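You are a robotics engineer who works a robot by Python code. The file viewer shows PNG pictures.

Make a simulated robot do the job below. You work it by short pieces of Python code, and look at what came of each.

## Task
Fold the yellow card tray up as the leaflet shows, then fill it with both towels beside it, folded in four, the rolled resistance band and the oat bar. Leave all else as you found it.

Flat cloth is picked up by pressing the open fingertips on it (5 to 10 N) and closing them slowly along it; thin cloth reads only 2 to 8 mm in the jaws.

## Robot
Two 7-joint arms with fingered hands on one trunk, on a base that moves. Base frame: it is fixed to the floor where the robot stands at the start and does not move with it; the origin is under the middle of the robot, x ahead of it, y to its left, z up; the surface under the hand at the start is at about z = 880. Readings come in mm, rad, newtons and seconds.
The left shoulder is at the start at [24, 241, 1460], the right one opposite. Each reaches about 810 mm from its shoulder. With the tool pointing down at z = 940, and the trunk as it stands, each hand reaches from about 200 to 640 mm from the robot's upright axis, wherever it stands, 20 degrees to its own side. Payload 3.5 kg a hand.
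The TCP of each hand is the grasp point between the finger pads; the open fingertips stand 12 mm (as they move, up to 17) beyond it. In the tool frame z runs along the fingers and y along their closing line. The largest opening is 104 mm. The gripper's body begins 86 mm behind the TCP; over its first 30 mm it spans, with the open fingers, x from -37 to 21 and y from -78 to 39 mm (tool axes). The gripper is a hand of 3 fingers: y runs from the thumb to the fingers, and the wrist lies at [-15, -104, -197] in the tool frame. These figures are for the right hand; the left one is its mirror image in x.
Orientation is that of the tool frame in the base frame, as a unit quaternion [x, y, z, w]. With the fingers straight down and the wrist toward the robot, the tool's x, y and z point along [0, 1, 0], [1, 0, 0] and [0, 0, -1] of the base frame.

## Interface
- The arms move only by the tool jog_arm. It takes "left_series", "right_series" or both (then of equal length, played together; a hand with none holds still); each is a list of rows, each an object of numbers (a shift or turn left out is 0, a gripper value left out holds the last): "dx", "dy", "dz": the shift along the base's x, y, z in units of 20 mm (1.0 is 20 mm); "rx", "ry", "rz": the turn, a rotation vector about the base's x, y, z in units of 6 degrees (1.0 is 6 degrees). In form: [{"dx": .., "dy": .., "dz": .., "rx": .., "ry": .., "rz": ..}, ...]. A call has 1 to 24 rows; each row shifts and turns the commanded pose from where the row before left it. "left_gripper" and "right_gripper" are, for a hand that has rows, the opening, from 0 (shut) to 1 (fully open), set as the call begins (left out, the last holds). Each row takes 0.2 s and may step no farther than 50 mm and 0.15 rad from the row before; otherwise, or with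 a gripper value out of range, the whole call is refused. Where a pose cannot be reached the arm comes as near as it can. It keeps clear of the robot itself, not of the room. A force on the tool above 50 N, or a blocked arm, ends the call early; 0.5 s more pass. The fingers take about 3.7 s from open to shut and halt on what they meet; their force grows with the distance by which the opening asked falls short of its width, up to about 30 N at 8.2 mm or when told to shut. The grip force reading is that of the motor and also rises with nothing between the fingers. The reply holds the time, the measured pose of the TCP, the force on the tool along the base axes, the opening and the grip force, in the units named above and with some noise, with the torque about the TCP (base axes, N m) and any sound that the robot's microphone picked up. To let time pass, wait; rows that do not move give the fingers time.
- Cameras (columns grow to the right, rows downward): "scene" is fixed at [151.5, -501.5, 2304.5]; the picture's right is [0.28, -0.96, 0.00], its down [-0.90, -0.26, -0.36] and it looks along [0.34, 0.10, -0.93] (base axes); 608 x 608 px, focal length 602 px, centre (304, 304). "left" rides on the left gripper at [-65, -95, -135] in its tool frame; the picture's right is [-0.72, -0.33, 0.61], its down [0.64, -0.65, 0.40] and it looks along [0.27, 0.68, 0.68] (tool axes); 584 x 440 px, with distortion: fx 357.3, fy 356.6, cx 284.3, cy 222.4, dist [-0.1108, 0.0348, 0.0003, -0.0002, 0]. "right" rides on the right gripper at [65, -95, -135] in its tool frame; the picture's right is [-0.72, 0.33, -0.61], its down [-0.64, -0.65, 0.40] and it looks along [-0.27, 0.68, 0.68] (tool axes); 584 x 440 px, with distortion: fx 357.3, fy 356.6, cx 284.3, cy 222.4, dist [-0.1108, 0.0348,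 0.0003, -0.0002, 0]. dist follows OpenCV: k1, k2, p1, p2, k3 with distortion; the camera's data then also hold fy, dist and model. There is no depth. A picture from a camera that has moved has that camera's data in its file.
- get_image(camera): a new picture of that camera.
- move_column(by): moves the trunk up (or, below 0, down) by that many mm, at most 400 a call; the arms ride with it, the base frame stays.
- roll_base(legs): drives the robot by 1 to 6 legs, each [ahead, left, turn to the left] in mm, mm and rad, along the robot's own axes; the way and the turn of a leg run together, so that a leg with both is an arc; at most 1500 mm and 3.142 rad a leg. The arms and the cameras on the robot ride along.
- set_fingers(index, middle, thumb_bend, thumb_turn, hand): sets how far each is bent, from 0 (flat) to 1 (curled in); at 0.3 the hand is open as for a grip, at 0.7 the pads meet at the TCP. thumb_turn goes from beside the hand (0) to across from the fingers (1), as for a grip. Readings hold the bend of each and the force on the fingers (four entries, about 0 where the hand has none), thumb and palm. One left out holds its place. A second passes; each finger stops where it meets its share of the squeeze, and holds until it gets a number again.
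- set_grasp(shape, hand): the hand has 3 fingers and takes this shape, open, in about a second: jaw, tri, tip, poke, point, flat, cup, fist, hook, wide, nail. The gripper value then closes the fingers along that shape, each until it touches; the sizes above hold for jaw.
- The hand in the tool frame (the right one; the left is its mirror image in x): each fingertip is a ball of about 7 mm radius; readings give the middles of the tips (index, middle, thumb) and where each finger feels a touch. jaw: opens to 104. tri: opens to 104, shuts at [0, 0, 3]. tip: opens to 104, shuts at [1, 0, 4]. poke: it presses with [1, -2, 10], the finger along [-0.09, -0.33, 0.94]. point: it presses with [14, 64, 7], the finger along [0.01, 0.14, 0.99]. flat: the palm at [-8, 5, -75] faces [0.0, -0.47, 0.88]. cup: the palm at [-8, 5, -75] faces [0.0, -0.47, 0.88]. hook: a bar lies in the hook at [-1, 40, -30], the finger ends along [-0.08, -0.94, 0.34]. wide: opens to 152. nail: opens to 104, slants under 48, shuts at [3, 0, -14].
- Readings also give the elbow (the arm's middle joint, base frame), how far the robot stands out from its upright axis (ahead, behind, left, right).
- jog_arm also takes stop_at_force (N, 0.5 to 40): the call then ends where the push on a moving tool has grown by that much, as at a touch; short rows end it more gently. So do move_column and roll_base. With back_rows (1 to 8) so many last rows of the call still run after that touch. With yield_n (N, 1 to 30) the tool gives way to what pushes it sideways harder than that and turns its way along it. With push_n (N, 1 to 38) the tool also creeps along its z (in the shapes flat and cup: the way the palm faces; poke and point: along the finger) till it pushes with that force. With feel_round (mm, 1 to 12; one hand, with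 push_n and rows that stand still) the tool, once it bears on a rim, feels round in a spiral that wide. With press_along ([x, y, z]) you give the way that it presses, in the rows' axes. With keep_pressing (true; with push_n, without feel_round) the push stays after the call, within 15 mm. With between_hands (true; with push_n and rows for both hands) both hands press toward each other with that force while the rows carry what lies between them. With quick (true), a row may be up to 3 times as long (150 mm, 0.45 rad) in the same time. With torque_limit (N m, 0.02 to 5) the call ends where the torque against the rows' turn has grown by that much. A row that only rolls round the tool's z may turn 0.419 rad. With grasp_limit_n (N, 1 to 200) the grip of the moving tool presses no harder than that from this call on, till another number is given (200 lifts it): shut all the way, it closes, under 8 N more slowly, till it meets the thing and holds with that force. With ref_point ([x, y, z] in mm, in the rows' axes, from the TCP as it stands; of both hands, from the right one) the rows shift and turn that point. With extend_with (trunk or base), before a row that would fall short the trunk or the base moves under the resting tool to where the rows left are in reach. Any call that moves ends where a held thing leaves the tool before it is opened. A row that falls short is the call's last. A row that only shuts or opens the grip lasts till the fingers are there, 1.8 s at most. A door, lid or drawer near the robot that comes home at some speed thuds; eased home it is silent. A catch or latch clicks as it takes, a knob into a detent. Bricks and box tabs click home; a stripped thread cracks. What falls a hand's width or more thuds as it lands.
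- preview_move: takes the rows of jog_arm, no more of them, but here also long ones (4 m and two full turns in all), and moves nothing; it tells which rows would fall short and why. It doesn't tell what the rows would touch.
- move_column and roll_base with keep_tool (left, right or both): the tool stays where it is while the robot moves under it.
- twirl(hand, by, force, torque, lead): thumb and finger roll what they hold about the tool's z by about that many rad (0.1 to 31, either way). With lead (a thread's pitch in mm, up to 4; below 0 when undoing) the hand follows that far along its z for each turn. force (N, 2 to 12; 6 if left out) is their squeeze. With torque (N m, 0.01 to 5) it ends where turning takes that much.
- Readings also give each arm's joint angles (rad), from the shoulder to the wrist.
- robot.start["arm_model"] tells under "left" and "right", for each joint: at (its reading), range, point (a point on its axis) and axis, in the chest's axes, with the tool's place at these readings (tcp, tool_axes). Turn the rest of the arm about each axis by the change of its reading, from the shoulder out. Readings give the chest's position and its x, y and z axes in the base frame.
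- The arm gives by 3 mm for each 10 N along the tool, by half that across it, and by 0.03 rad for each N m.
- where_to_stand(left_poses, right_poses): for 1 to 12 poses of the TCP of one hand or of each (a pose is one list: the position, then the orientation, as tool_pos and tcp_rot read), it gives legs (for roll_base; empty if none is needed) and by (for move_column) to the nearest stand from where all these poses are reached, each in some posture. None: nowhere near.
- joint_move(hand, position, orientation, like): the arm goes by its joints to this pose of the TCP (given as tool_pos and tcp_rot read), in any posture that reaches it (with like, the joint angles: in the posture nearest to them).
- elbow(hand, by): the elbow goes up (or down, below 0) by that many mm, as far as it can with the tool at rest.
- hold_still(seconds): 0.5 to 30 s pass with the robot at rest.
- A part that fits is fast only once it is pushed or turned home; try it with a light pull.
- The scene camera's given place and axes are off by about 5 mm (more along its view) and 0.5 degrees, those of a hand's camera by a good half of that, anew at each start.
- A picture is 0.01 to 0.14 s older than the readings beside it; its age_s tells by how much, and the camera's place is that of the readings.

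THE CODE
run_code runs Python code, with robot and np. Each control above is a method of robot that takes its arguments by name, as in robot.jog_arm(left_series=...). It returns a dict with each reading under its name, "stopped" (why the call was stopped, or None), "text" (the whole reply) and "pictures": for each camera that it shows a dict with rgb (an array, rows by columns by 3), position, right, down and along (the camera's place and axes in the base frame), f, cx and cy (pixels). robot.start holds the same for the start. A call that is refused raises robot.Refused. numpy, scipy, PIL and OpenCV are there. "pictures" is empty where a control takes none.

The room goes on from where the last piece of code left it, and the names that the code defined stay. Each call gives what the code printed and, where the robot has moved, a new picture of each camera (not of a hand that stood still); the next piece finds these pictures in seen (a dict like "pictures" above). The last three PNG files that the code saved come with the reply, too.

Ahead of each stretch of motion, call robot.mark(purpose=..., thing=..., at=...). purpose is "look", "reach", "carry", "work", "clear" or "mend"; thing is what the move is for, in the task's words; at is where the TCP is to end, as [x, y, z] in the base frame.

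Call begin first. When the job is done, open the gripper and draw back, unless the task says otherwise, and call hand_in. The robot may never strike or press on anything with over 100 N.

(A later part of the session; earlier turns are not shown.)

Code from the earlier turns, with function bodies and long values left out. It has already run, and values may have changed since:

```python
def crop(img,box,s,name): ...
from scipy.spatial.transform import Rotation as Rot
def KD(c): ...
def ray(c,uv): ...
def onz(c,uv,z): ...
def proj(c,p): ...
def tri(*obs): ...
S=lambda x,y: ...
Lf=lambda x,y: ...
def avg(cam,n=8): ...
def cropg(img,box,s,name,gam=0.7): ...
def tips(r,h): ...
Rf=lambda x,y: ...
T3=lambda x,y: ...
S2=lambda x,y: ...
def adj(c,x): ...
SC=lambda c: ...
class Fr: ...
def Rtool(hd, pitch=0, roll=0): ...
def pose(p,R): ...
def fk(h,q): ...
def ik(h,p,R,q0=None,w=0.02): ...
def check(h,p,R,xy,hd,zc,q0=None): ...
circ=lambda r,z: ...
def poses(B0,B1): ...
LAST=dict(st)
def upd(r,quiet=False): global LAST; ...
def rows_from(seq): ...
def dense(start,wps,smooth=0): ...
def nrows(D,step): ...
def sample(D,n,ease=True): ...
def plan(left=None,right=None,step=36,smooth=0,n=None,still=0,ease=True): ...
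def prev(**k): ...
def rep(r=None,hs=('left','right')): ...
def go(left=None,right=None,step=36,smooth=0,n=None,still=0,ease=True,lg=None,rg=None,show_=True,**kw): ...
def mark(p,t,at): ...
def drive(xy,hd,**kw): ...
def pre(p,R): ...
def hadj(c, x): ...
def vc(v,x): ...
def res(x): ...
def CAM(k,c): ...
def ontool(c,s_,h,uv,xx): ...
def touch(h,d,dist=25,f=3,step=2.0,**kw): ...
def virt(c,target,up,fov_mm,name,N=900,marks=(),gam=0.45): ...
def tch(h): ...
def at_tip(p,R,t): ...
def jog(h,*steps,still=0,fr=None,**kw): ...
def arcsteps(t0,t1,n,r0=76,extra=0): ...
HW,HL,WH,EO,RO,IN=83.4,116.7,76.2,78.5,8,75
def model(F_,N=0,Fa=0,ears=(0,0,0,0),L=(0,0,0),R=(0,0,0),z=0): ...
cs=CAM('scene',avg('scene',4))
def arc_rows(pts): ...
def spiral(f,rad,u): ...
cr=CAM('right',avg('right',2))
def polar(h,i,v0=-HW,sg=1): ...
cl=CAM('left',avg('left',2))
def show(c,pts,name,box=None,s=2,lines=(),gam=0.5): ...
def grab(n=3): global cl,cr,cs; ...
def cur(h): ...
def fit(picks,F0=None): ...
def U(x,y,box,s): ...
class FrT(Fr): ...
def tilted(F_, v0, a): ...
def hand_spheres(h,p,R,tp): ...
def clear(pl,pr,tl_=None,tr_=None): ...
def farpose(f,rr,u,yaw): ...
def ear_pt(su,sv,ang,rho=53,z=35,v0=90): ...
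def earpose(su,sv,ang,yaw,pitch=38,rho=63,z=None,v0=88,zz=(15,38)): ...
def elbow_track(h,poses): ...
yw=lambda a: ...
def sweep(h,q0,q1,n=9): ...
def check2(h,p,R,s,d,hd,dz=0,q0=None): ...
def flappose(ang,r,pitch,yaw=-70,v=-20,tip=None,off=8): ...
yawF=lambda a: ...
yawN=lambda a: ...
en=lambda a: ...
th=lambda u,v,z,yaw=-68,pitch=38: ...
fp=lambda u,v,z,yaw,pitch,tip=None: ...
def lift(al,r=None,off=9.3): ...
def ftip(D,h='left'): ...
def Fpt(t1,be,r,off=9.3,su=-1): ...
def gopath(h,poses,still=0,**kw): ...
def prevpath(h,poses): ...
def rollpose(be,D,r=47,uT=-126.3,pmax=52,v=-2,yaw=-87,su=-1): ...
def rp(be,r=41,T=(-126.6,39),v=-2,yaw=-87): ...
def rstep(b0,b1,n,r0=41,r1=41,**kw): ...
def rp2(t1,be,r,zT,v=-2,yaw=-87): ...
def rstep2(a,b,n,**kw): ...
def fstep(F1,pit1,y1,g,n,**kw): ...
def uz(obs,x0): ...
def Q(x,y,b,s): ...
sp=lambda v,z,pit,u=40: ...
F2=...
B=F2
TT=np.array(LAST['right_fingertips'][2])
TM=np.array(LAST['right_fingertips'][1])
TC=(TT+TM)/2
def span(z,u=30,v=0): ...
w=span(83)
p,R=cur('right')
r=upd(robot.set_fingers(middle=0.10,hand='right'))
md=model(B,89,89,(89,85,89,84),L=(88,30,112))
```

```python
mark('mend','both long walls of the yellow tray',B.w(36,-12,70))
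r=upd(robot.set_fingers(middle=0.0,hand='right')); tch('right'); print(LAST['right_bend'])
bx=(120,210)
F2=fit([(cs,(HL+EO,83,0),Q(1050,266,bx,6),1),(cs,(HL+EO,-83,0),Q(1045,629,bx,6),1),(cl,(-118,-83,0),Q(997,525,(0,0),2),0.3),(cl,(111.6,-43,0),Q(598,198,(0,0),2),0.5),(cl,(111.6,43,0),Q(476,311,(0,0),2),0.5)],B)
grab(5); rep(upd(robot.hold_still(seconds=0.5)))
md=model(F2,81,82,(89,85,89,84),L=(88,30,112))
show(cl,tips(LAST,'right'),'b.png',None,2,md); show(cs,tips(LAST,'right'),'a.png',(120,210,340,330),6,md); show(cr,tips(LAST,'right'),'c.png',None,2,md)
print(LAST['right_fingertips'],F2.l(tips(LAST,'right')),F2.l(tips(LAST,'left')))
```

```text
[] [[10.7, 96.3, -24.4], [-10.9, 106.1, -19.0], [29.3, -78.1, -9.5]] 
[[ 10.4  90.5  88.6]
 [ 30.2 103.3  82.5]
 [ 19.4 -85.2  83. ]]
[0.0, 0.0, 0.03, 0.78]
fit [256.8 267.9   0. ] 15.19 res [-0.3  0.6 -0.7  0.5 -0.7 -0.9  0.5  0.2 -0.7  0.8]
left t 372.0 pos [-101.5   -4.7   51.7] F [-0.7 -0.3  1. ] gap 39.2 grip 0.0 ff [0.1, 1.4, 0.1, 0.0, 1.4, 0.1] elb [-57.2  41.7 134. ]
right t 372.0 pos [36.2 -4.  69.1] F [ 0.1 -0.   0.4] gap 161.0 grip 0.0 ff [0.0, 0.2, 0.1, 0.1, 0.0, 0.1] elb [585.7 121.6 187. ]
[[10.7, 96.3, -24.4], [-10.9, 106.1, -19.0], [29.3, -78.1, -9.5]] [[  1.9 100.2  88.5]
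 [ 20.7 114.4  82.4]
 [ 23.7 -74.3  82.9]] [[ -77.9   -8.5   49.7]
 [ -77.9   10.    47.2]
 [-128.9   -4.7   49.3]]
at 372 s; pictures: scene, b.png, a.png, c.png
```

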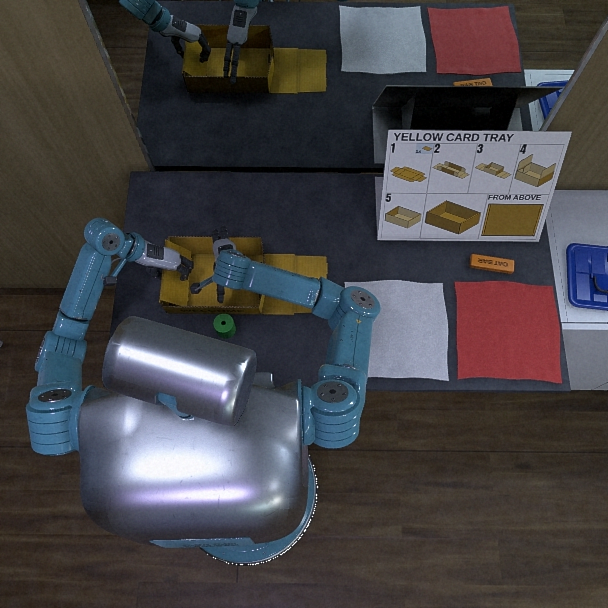

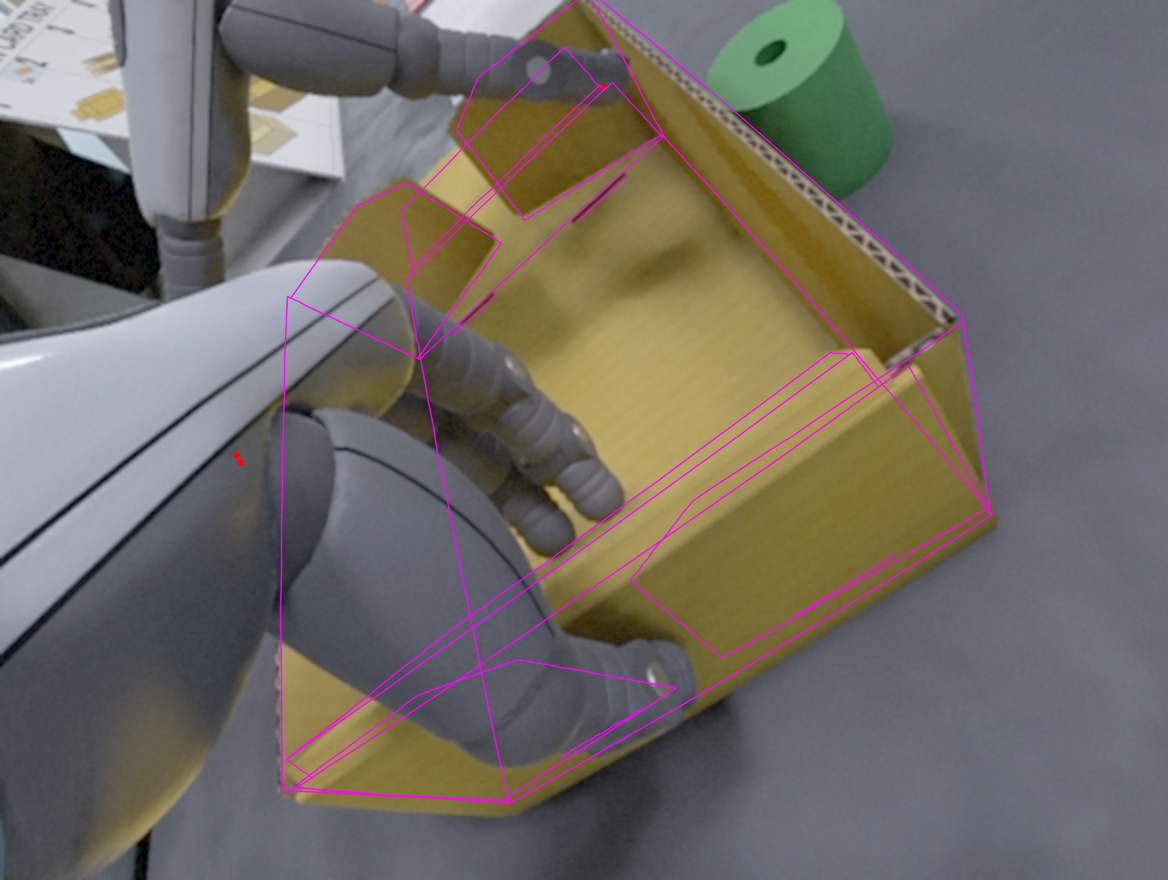

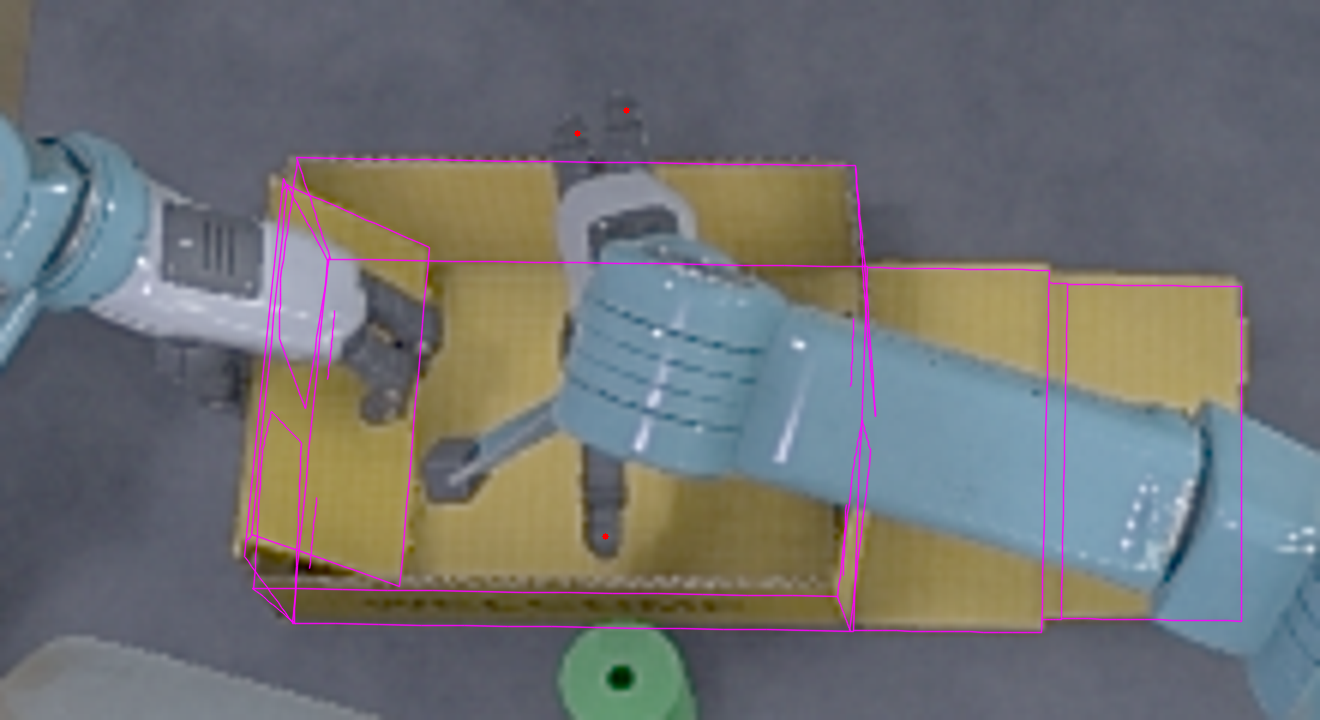

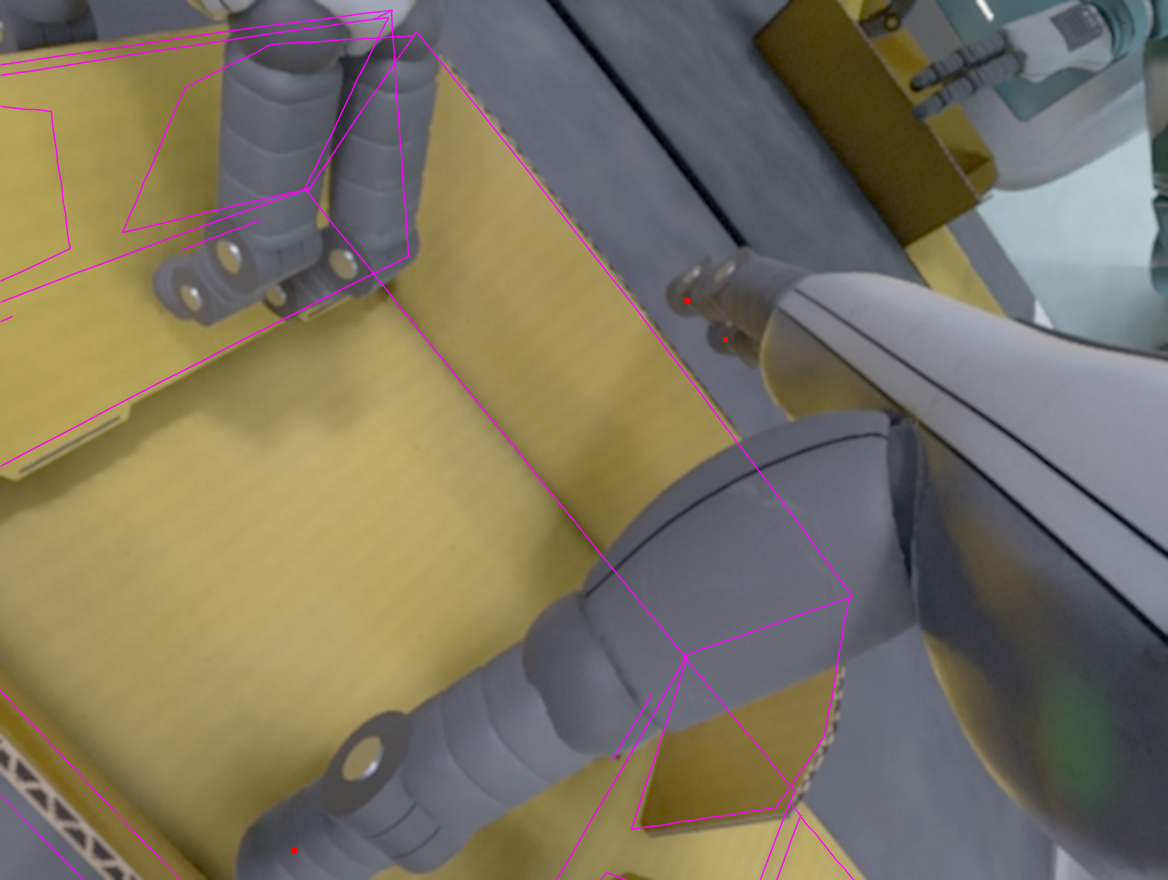

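```python
B=Fr(F2.w(-1,0.8,0),F2.hd+0.45); FRM=B
TT=np.array(LAST['right_fingertips'][2]); TM=np.array(LAST['right_fingertips'][1])
def span2(vM,zM,dzT,u=22):
    R=Rtool(B.hd,0); d=R@(TM-TT); L_=np.linalg.norm(d); d/=L_; e=B.v*np.sqrt(1-(dzT/L_)**2)-np.array([0,0,dzT/L_])
    ax=np.cross(d,e); R=Rot.from_rotvec(ax/np.linalg.norm(ax)*np.arcsin(np.linalg.norm(ax))).as_matrix()@R
    return at_tip(B.w(u,vM,zM),R,TM)
r=go(right=[span2(106,89,5),span2(99,87,6)],smooth=2,n=3); tch('right')
r=go(right=[span2(99,75,10)],n=6,ease=False,stop_at_force=3); tch('right')
grab(3); md=model(B,83,83,(89,85,89,84),L=(88,30,112))
show(cs,tips(LAST,'right'),'a.png',(120,210,340,330),6,md); show(cr,tips(LAST,'right'),'c.png',None,2,md)
```

```text
> right joints allow a turn about the tool's z of: [2.094, -3.665]
right t 373.1 pos [33.7 -8.7 77. ] F [-0.3  0.2  0.6] gap 161.0 grip 0.1 ff [0.1, 0.1, 0.1, 0.0, 0.1, 0.1] elb [581.6 121.7 187. ]
[] [[10.7, 96.3, -24.4], [-10.9, 106.1, -19.0], [29.3, -78.1, -9.5]] 
[[  2.7  84.9  93.6]
 [ 21.8  98.5  87.2]
 [ 21.5 -90.1  93.2]]
  > right joints allow a turn about the tool's z of: [2.094, -2.967]
right t 374.8 pos [33.3 -7.4 67.3] F [-0.3 -0.1  1.5] gap 161.0 grip 0.8 ff [0.0, 0.7, 0.1, 0.0, 0.1, 0.0] elb [582.9 119.2 183. ]
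['right_touch: [-, [-9.2, 100.3, -19.0], -]'] [[10.7, 96.3, -24.4], [-10.8, 106.6, -21.0], [29.3, -78.1, -9.5]] 
[[  2.3  86.3  82.6]
 [ 21.1 100.6  77.8]
 [ 21.3 -88.6  84.8]]
at 375 s; pictures: scene, right, a.png, c.png
```

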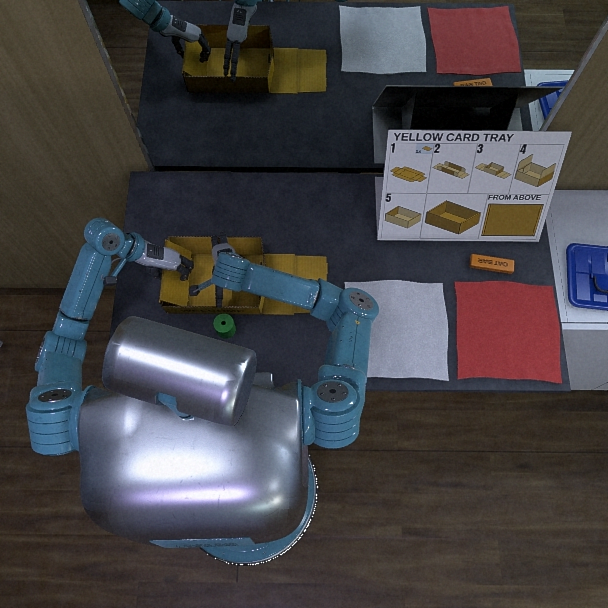

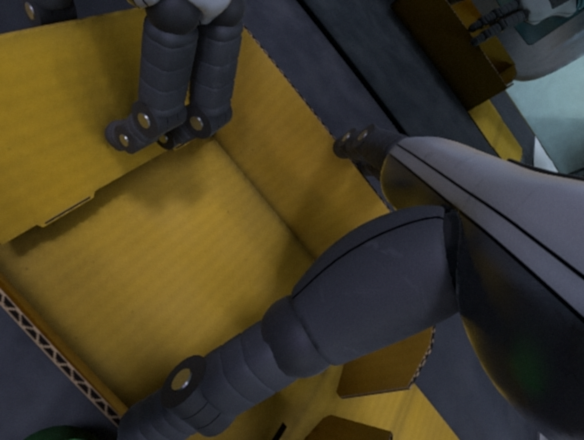

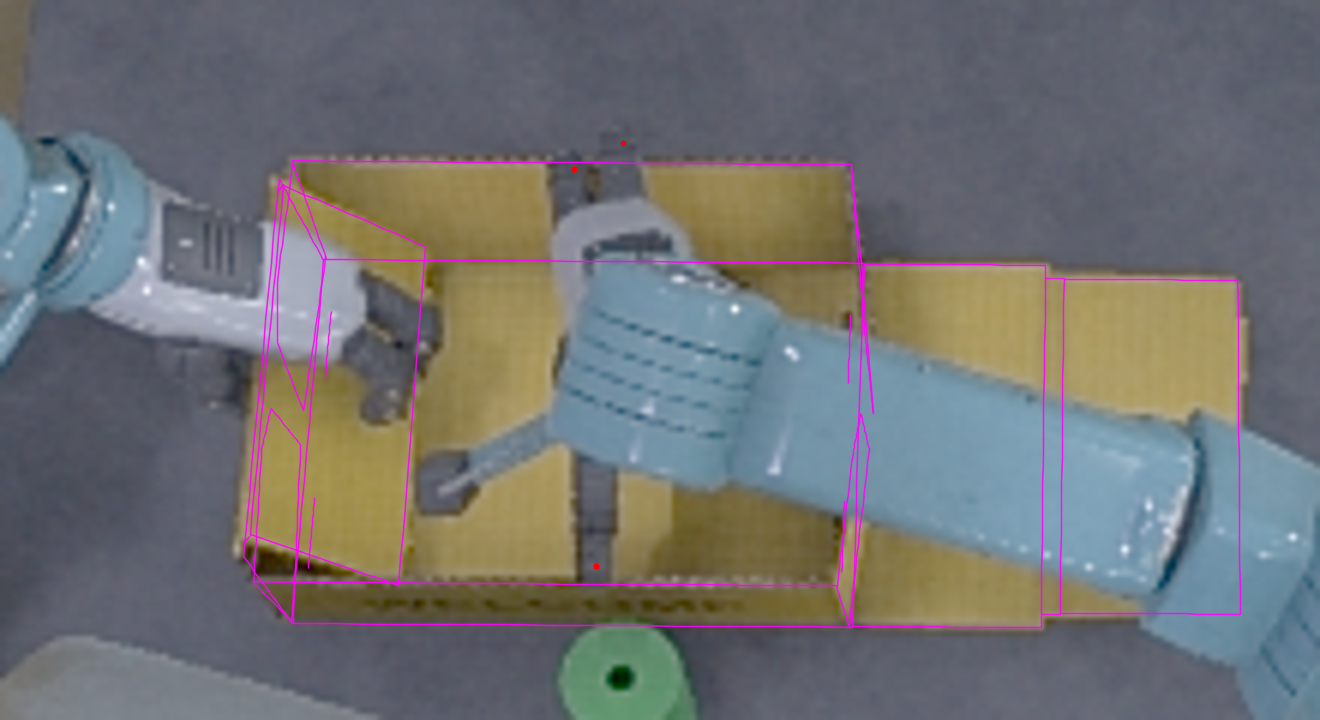

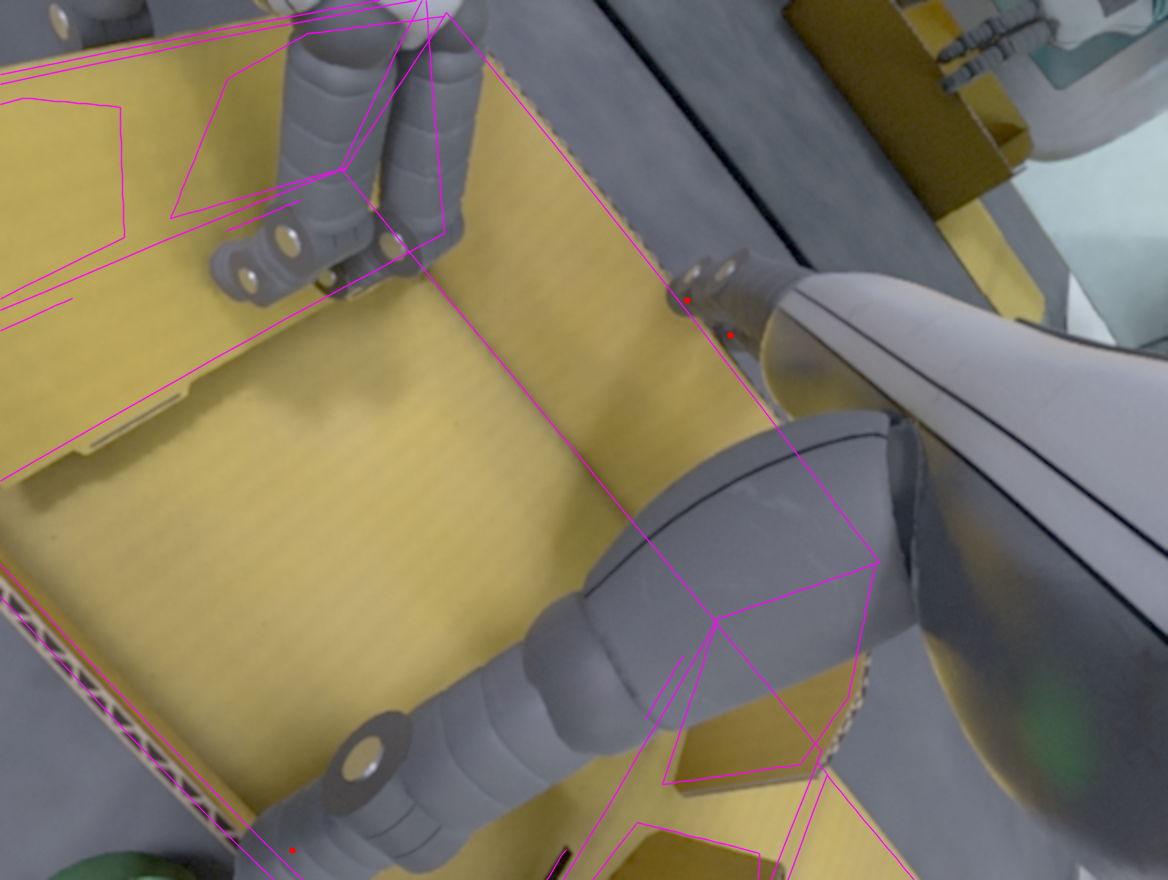

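```python
p,R=cur('right'); M0=p+R@TM; print(B.l(M0))
r=go(right=[span2(95,73,14),span2(91.5,72,15)],n=6,ease=False,stop_at_force=5); tch('right'); rep(r,['left'])
grab(3); md=model(B,83,89,(89,85,89,84),L=(88,30,112))
show(cs,tips(LAST,'right'),'a.png',(120,210,340,330),6,md); show(cr,tips(LAST,'right'),'c.png',None,2,md);show(cl,tips(LAST,'right'),'b.png',None,2,md)
```

```text
[21.3 99.9 75.9]
  > right joints allow a turn about the tool's z of: [2.094, -3.491]
right t 376.5 pos [ 34.  -14.6  69.4] F [-0.7  1.2  6.2] gap 157.4 grip 3.7 ff [1.9, 5.9, 0.1, 0.0, 0.0, 0.1] elb [584.6 117.7 182.1]
['right_touch: [[10.7, 99.1, -19.1], [-9.9, 97.1, -19.4], -]'] [[11.7, 93.2, -21.6], [-11.0, 106.3, -18.3], [29.3, -78.1, -9.5]] 
[[  2.7  75.9  80.9]
 [ 22.   93.   75.4]
 [ 22.3 -95.5  88.5]]
  > right joints allow a turn about the tool's z of: [2.094, -3.491]
left t 376.5 pos [-101.9   -3.2   51.8] F [-0.7 -0.1  0.9] gap 38.4 grip 0.0 ff [0.3, 0.7, 0.0, 0.0, 1.4, 0.1] elb [-57.2  41.7 134. ]
at 376 s; pictures: scene, right, a.png, c.png, b.png
```

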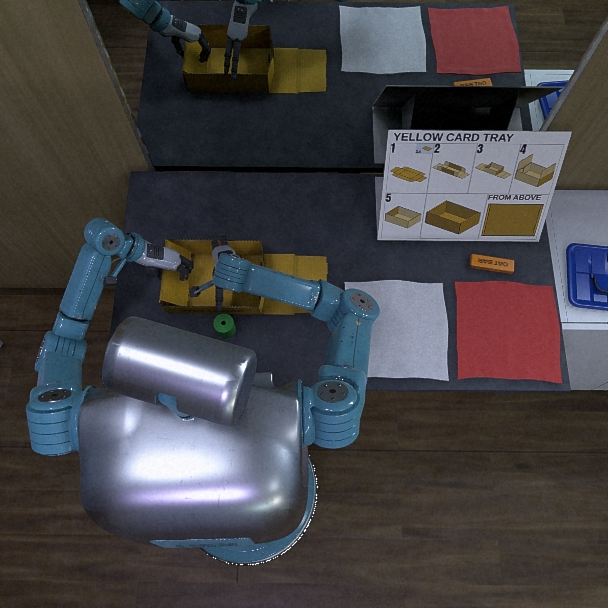

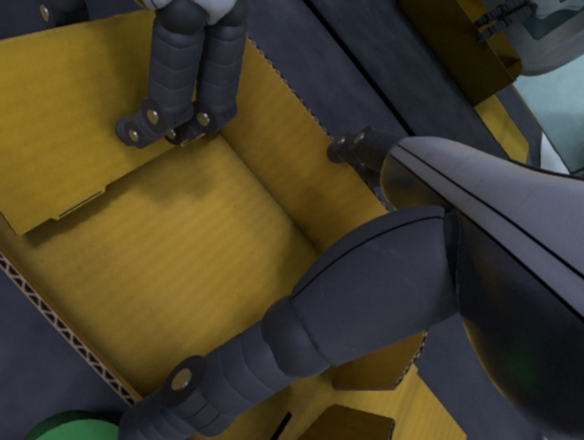

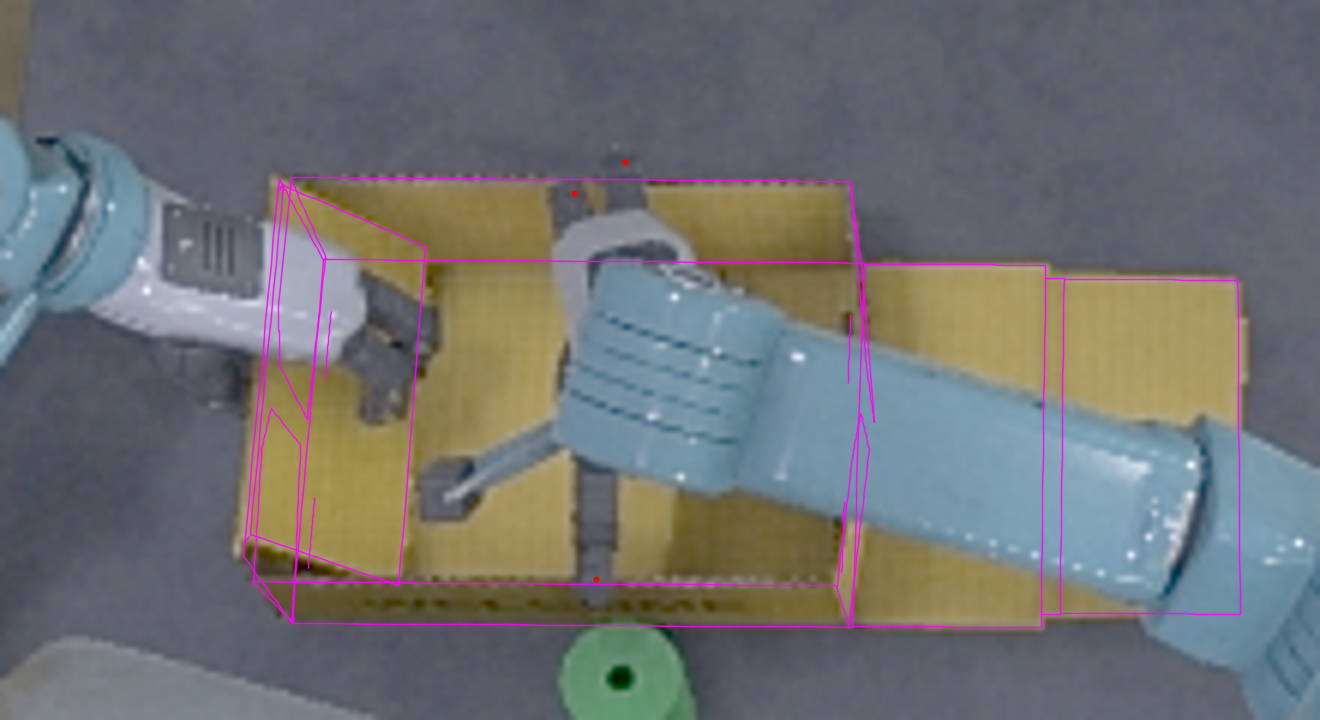

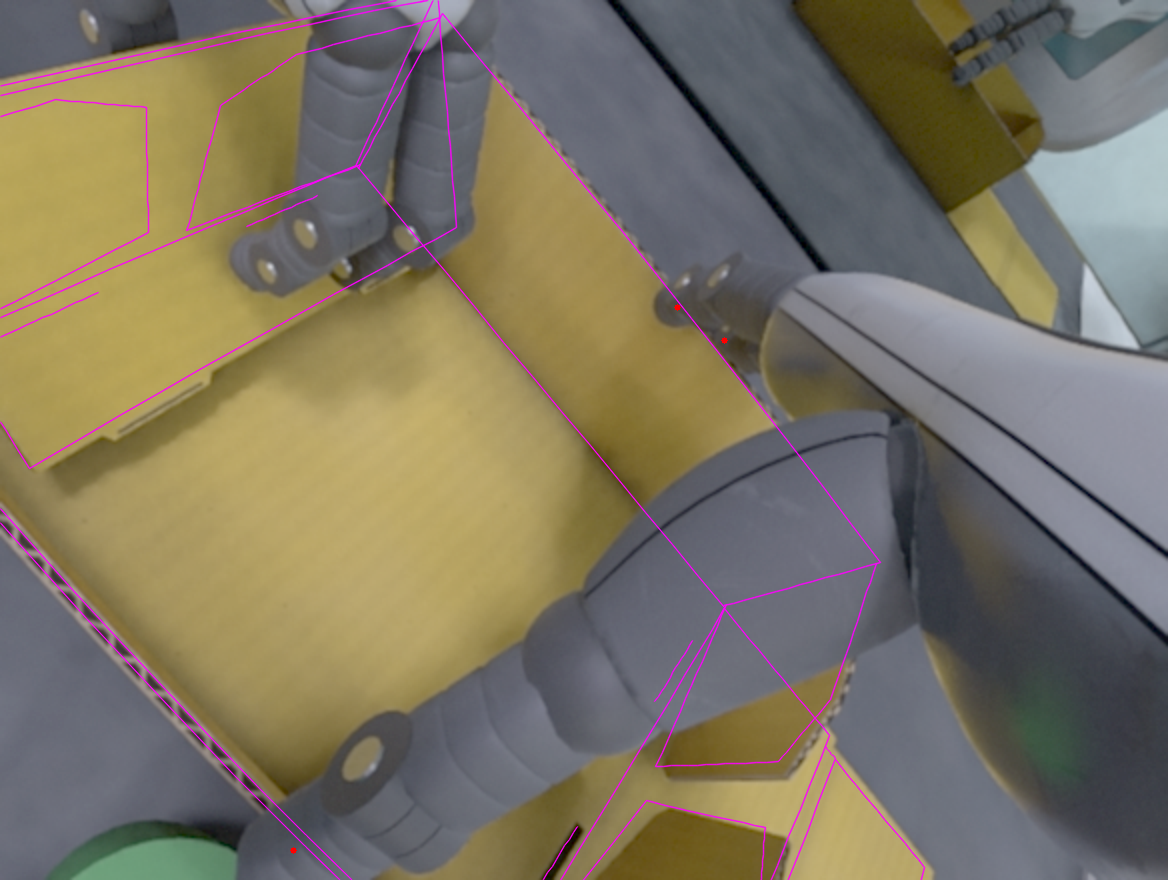

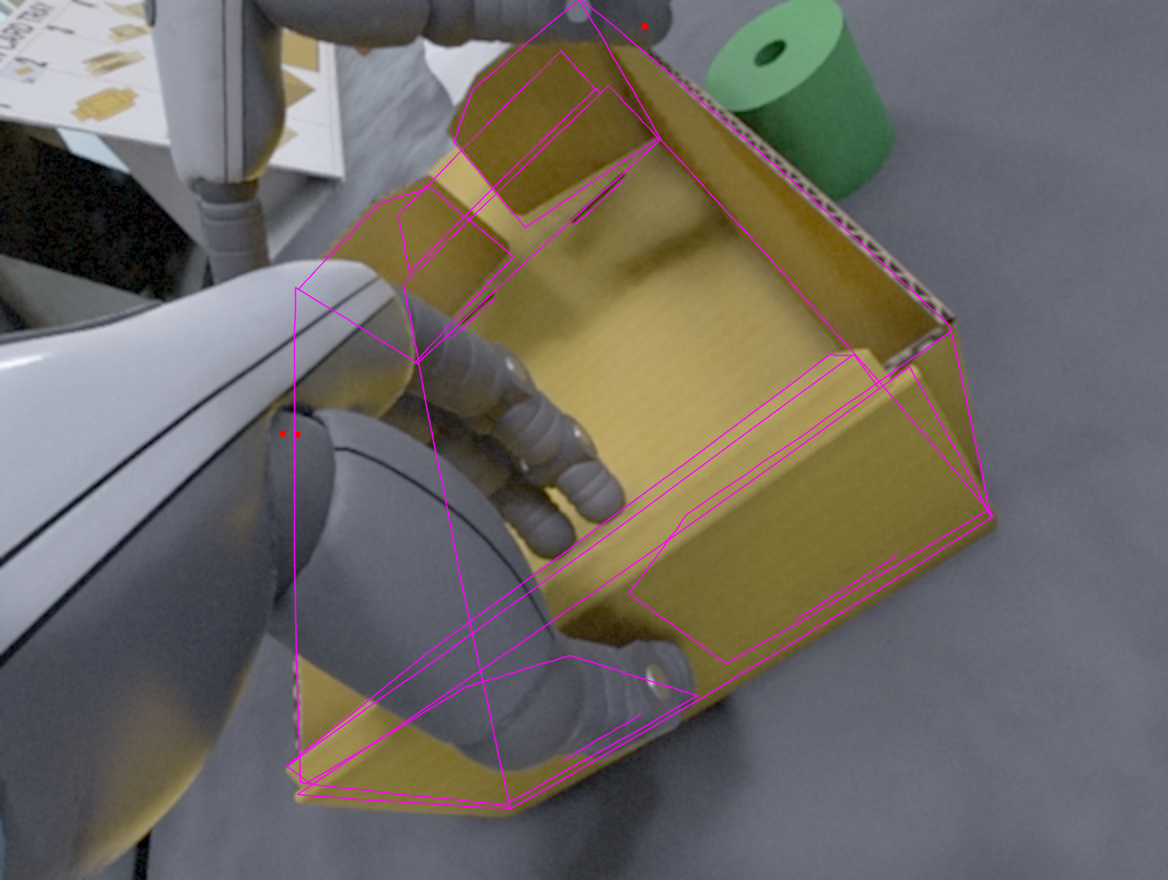

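```python
p,R=cur('right'); M0=B.l(p+R@TM); print(M0)
r=go(right=[span2(M0[1]-1.5,M0[2]+0.8,8.5)],n=4,ease=False); tch('right')
r=upd(robot.set_fingers(thumb_bend=0.13,thumb_turn=0.78,hand='right')); rep(r); tch('right'); print(LAST['right_bend'])
grab(3); md=model(B,89,89,(89,85,89,84),L=(88,30,112))
show(cs,tips(LAST,'right'),'a.png',(120,210,340,330),6,md); show(cr,tips(LAST,'right'),'c.png',None,2,md);show(cl,tips(LAST,'right'),'b.png',None,2,md)
```

```text
[22.2 92.6 72.7]
  > right joints allow a turn about the tool's z of: [2.094, -3.665]
right t 377.8 pos [ 34.2 -16.6  67.2] F [ 0.3 -0.1  3.2] gap 157.6 grip 2.8 ff [4.1, 1.1, 0.1, 0.0, 0.0, 0.0] elb [584.3 116.8 180. ]
['right_touch: [[13.5, 99.6, -20.4], [-9.6, 97.8, -19.8], -]'] [[12.8, 93.2, -21.1], [-9.7, 105.7, -20.3], [28.9, -79.1, -10.1]] 
[[  2.1  73.5  79.6]
 [ 21.5  90.3  77. ]
 [ 22.6 -98.6  85.5]]
left t 379.1 pos [-101.8   -3.3   51.8] F [-0.9 -0.2  0.8] gap 38.1 grip 0.1 ff [0.3, 1.0, 0.0, 0.0, 1.3, 0.0] elb [-57.2  41.7 134. ]
right t 379.1 pos [ 34.3 -16.3  66.9] F [1.1 0.7 4.8] gap 158.8 grip 2.4 ff [4.3, 0.0, 0.0, 0.1, 0.1, 0.1] elb [583.4 117.  180. ]
['right_touch: [[12.1, 98.3, -19.8], -, -]'] [[12.1, 97.4, -25.2], [-7.2, 108.8, -22.0], [32.3, -74.8, -9.4]] 
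[[  2.3  78.5  82.4]
 [ 18.8  93.3  77.6]
 [ 18.3 -94.8  84.5]]
[0.0, 0.0, 0.11, 0.8]
at 379 s; pictures: scene, a.png, c.png, b.png
```

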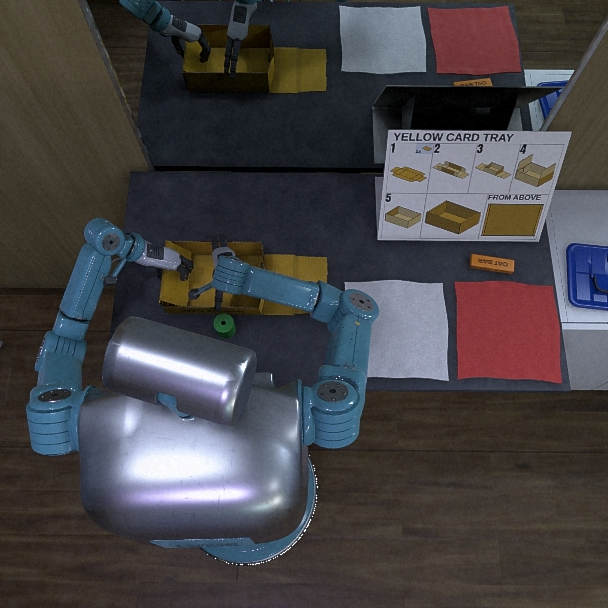

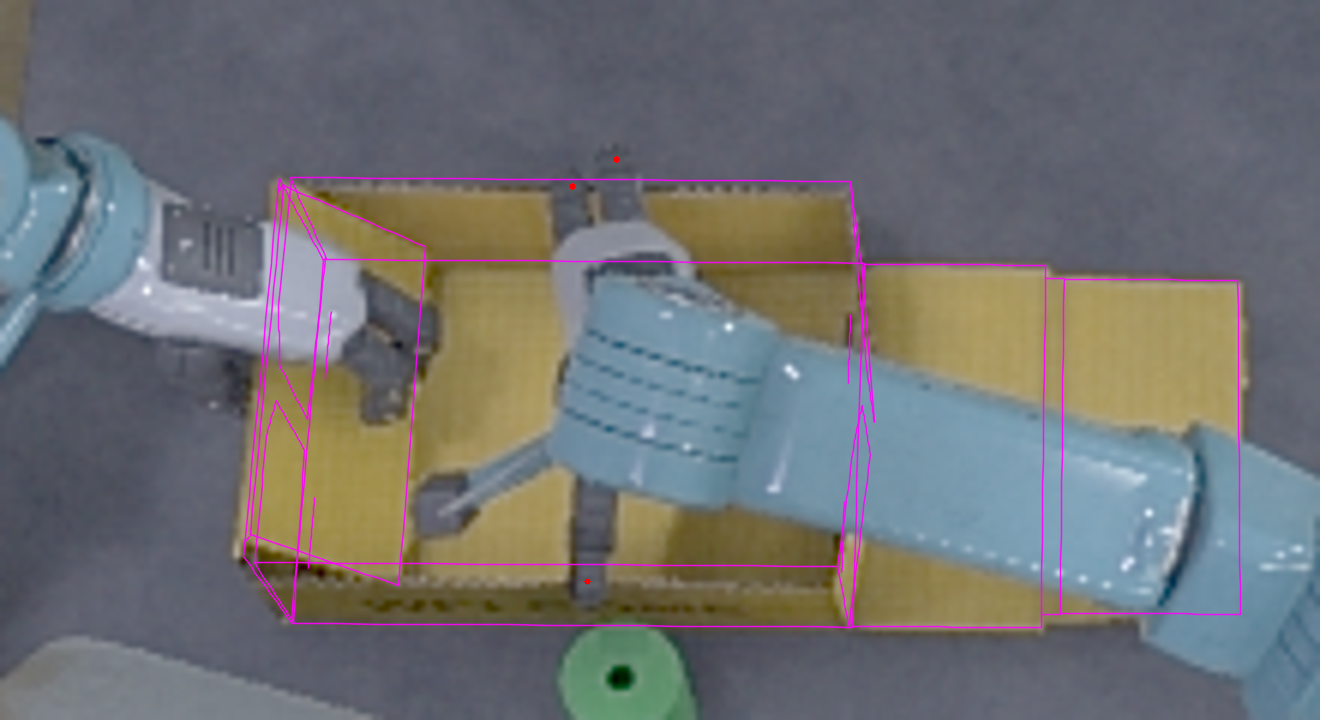

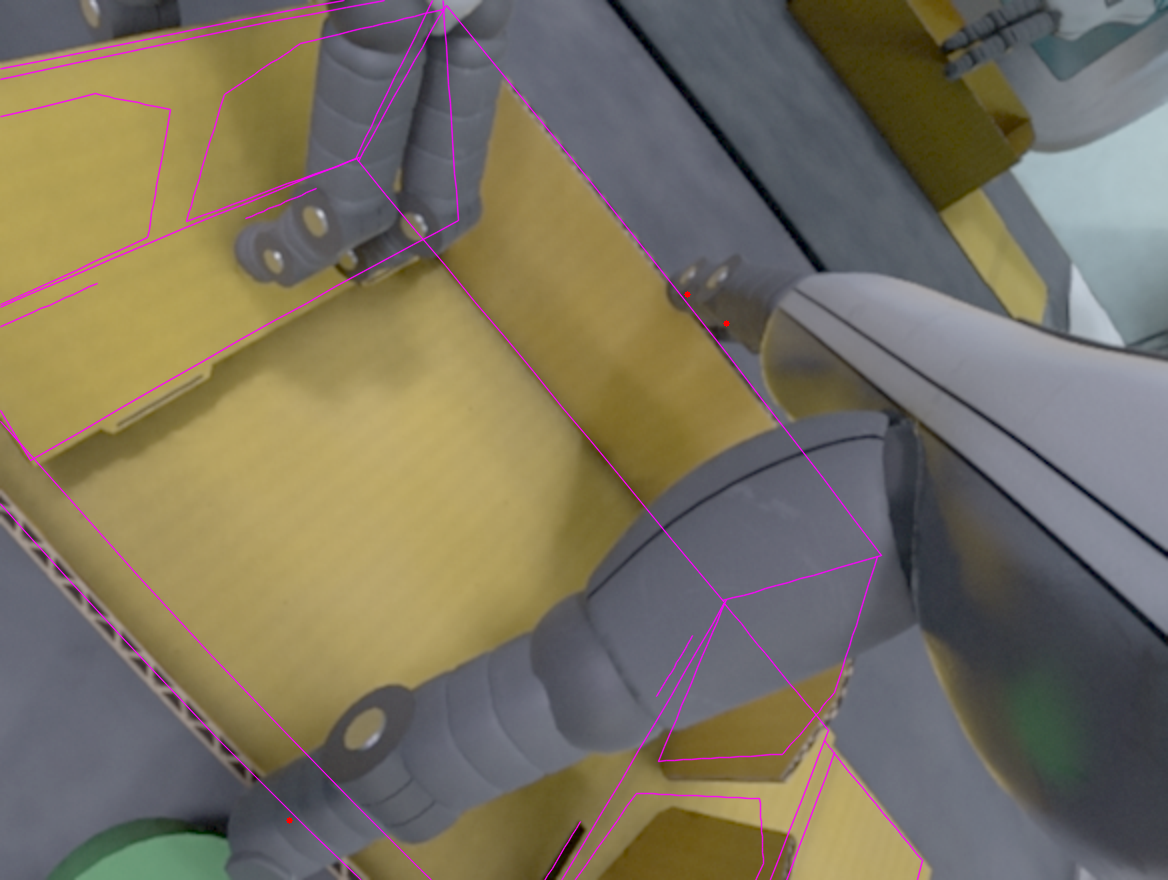

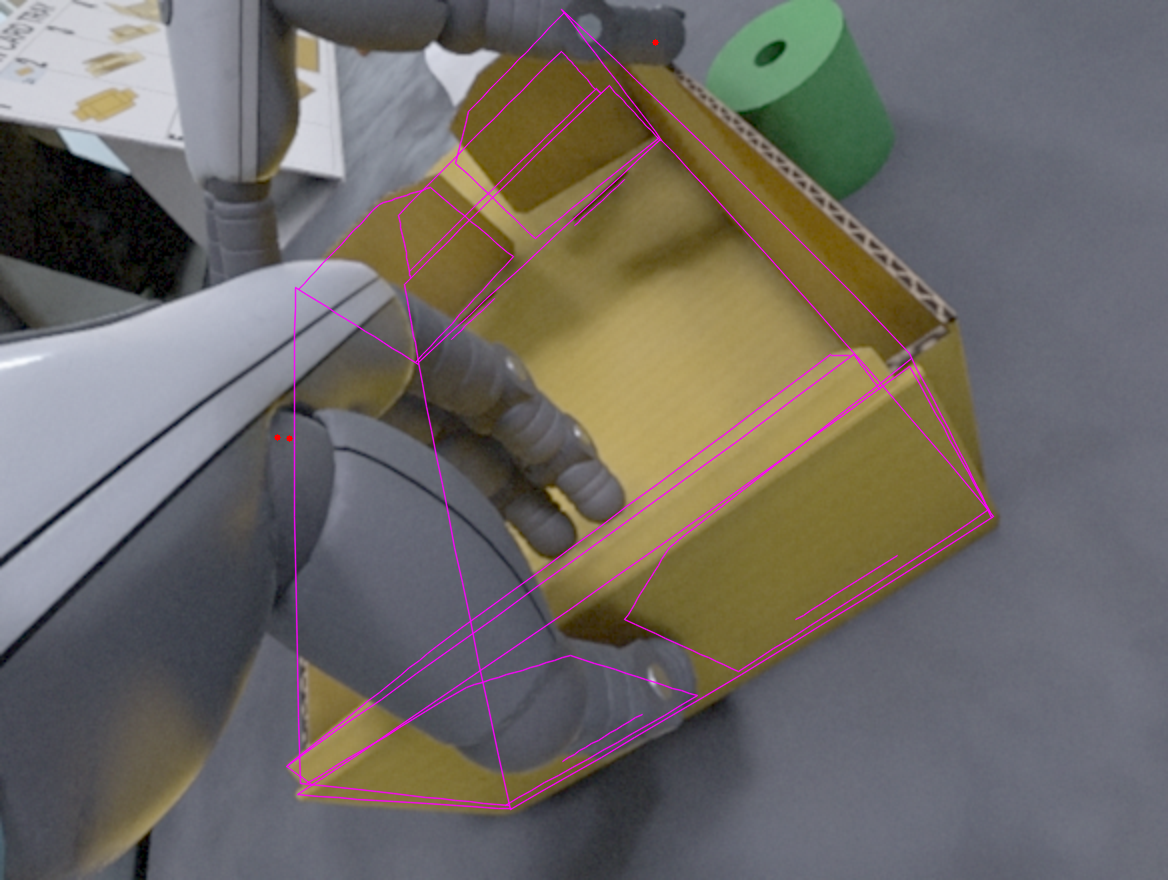

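```python
p,R=cur('right'); M0=p+R@TM
Rn=Rot.from_rotvec(B.u*np.radians(1.1)).as_matrix()@R
r=go(right=[at_tip(M0,Rn,TM)],n=2,ease=False,still=1); tch('right')
if LAST['right_finger forces'][4]>1:
    r=upd(robot.set_fingers(thumb_bend=0.22,thumb_turn=0.78,hand='right')); rep(r); tch('right'); print(LAST['right_bend'])
grab(3); md=model(B,89,90,(89,85,89,84),L=(88,30,112))
show(cs,tips(LAST,'right'),'a.png',(120,210,340,330),6,md); show(cl,tips(LAST,'right'),'b.png',None,2,md)
```

```text
> right joints allow a turn about the tool's z of: [1.92, -3.665]
right t 380.2 pos [ 33.3 -16.4  65.5] F [-1.   0.7  5.6] gap 159.9 grip 2.9 ff [3.1, 0.5, 0.0, 0.1, 1.9, 0.0] elb [583.1 116.1 179. ]
['right_touch: [[11.5, 99.0, -21.6], [-11.4, 97.0, -21.2], [32.4, -73.0, -2.7]]'] [[11.9, 97.3, -26.0], [-10.7, 105.8, -20.0], [32.8, -75.8, -10.1]] 
[[  1.5  78.3  82.6]
 [ 21.9  90.7  75.5]
 [ 16.7 -96.1  83.1]]
left t 381.5 pos [-101.7   -3.3   52.2] F [-0.8 -0.1  1.7] gap 36.1 grip 0.1 ff [0.3, 1.2, 0.1, 0.1, 1.2, 0.0] elb [-57.2  41.7 134. ]
right t 381.5 pos [ 34.9 -17.4  65.6] F [ 1.6 -0.3  7.1] gap 155.1 grip 2.9 ff [1.2, 1.5, 0.0, 0.1, 3.9, 0.0] elb [586.  115.3 179. ]
['right_touch: [[11.0, 99.3, -20.8], [-9.0, 96.6, -20.8], [44.9, -66.3, -4.7]]'] [[10.9, 97.2, -26.2], [-9.9, 106.9, -20.1], [45.6, -67.9, -9.8]] 
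[[  2.9  77.1  82.8]
 [ 21.1  90.5  75.3]
 [  5.4 -92.4  82.9]]
[0.0, 0.0, 0.23, 0.7]
at 381 s; pictures: scene, right, a.png, b.png
```

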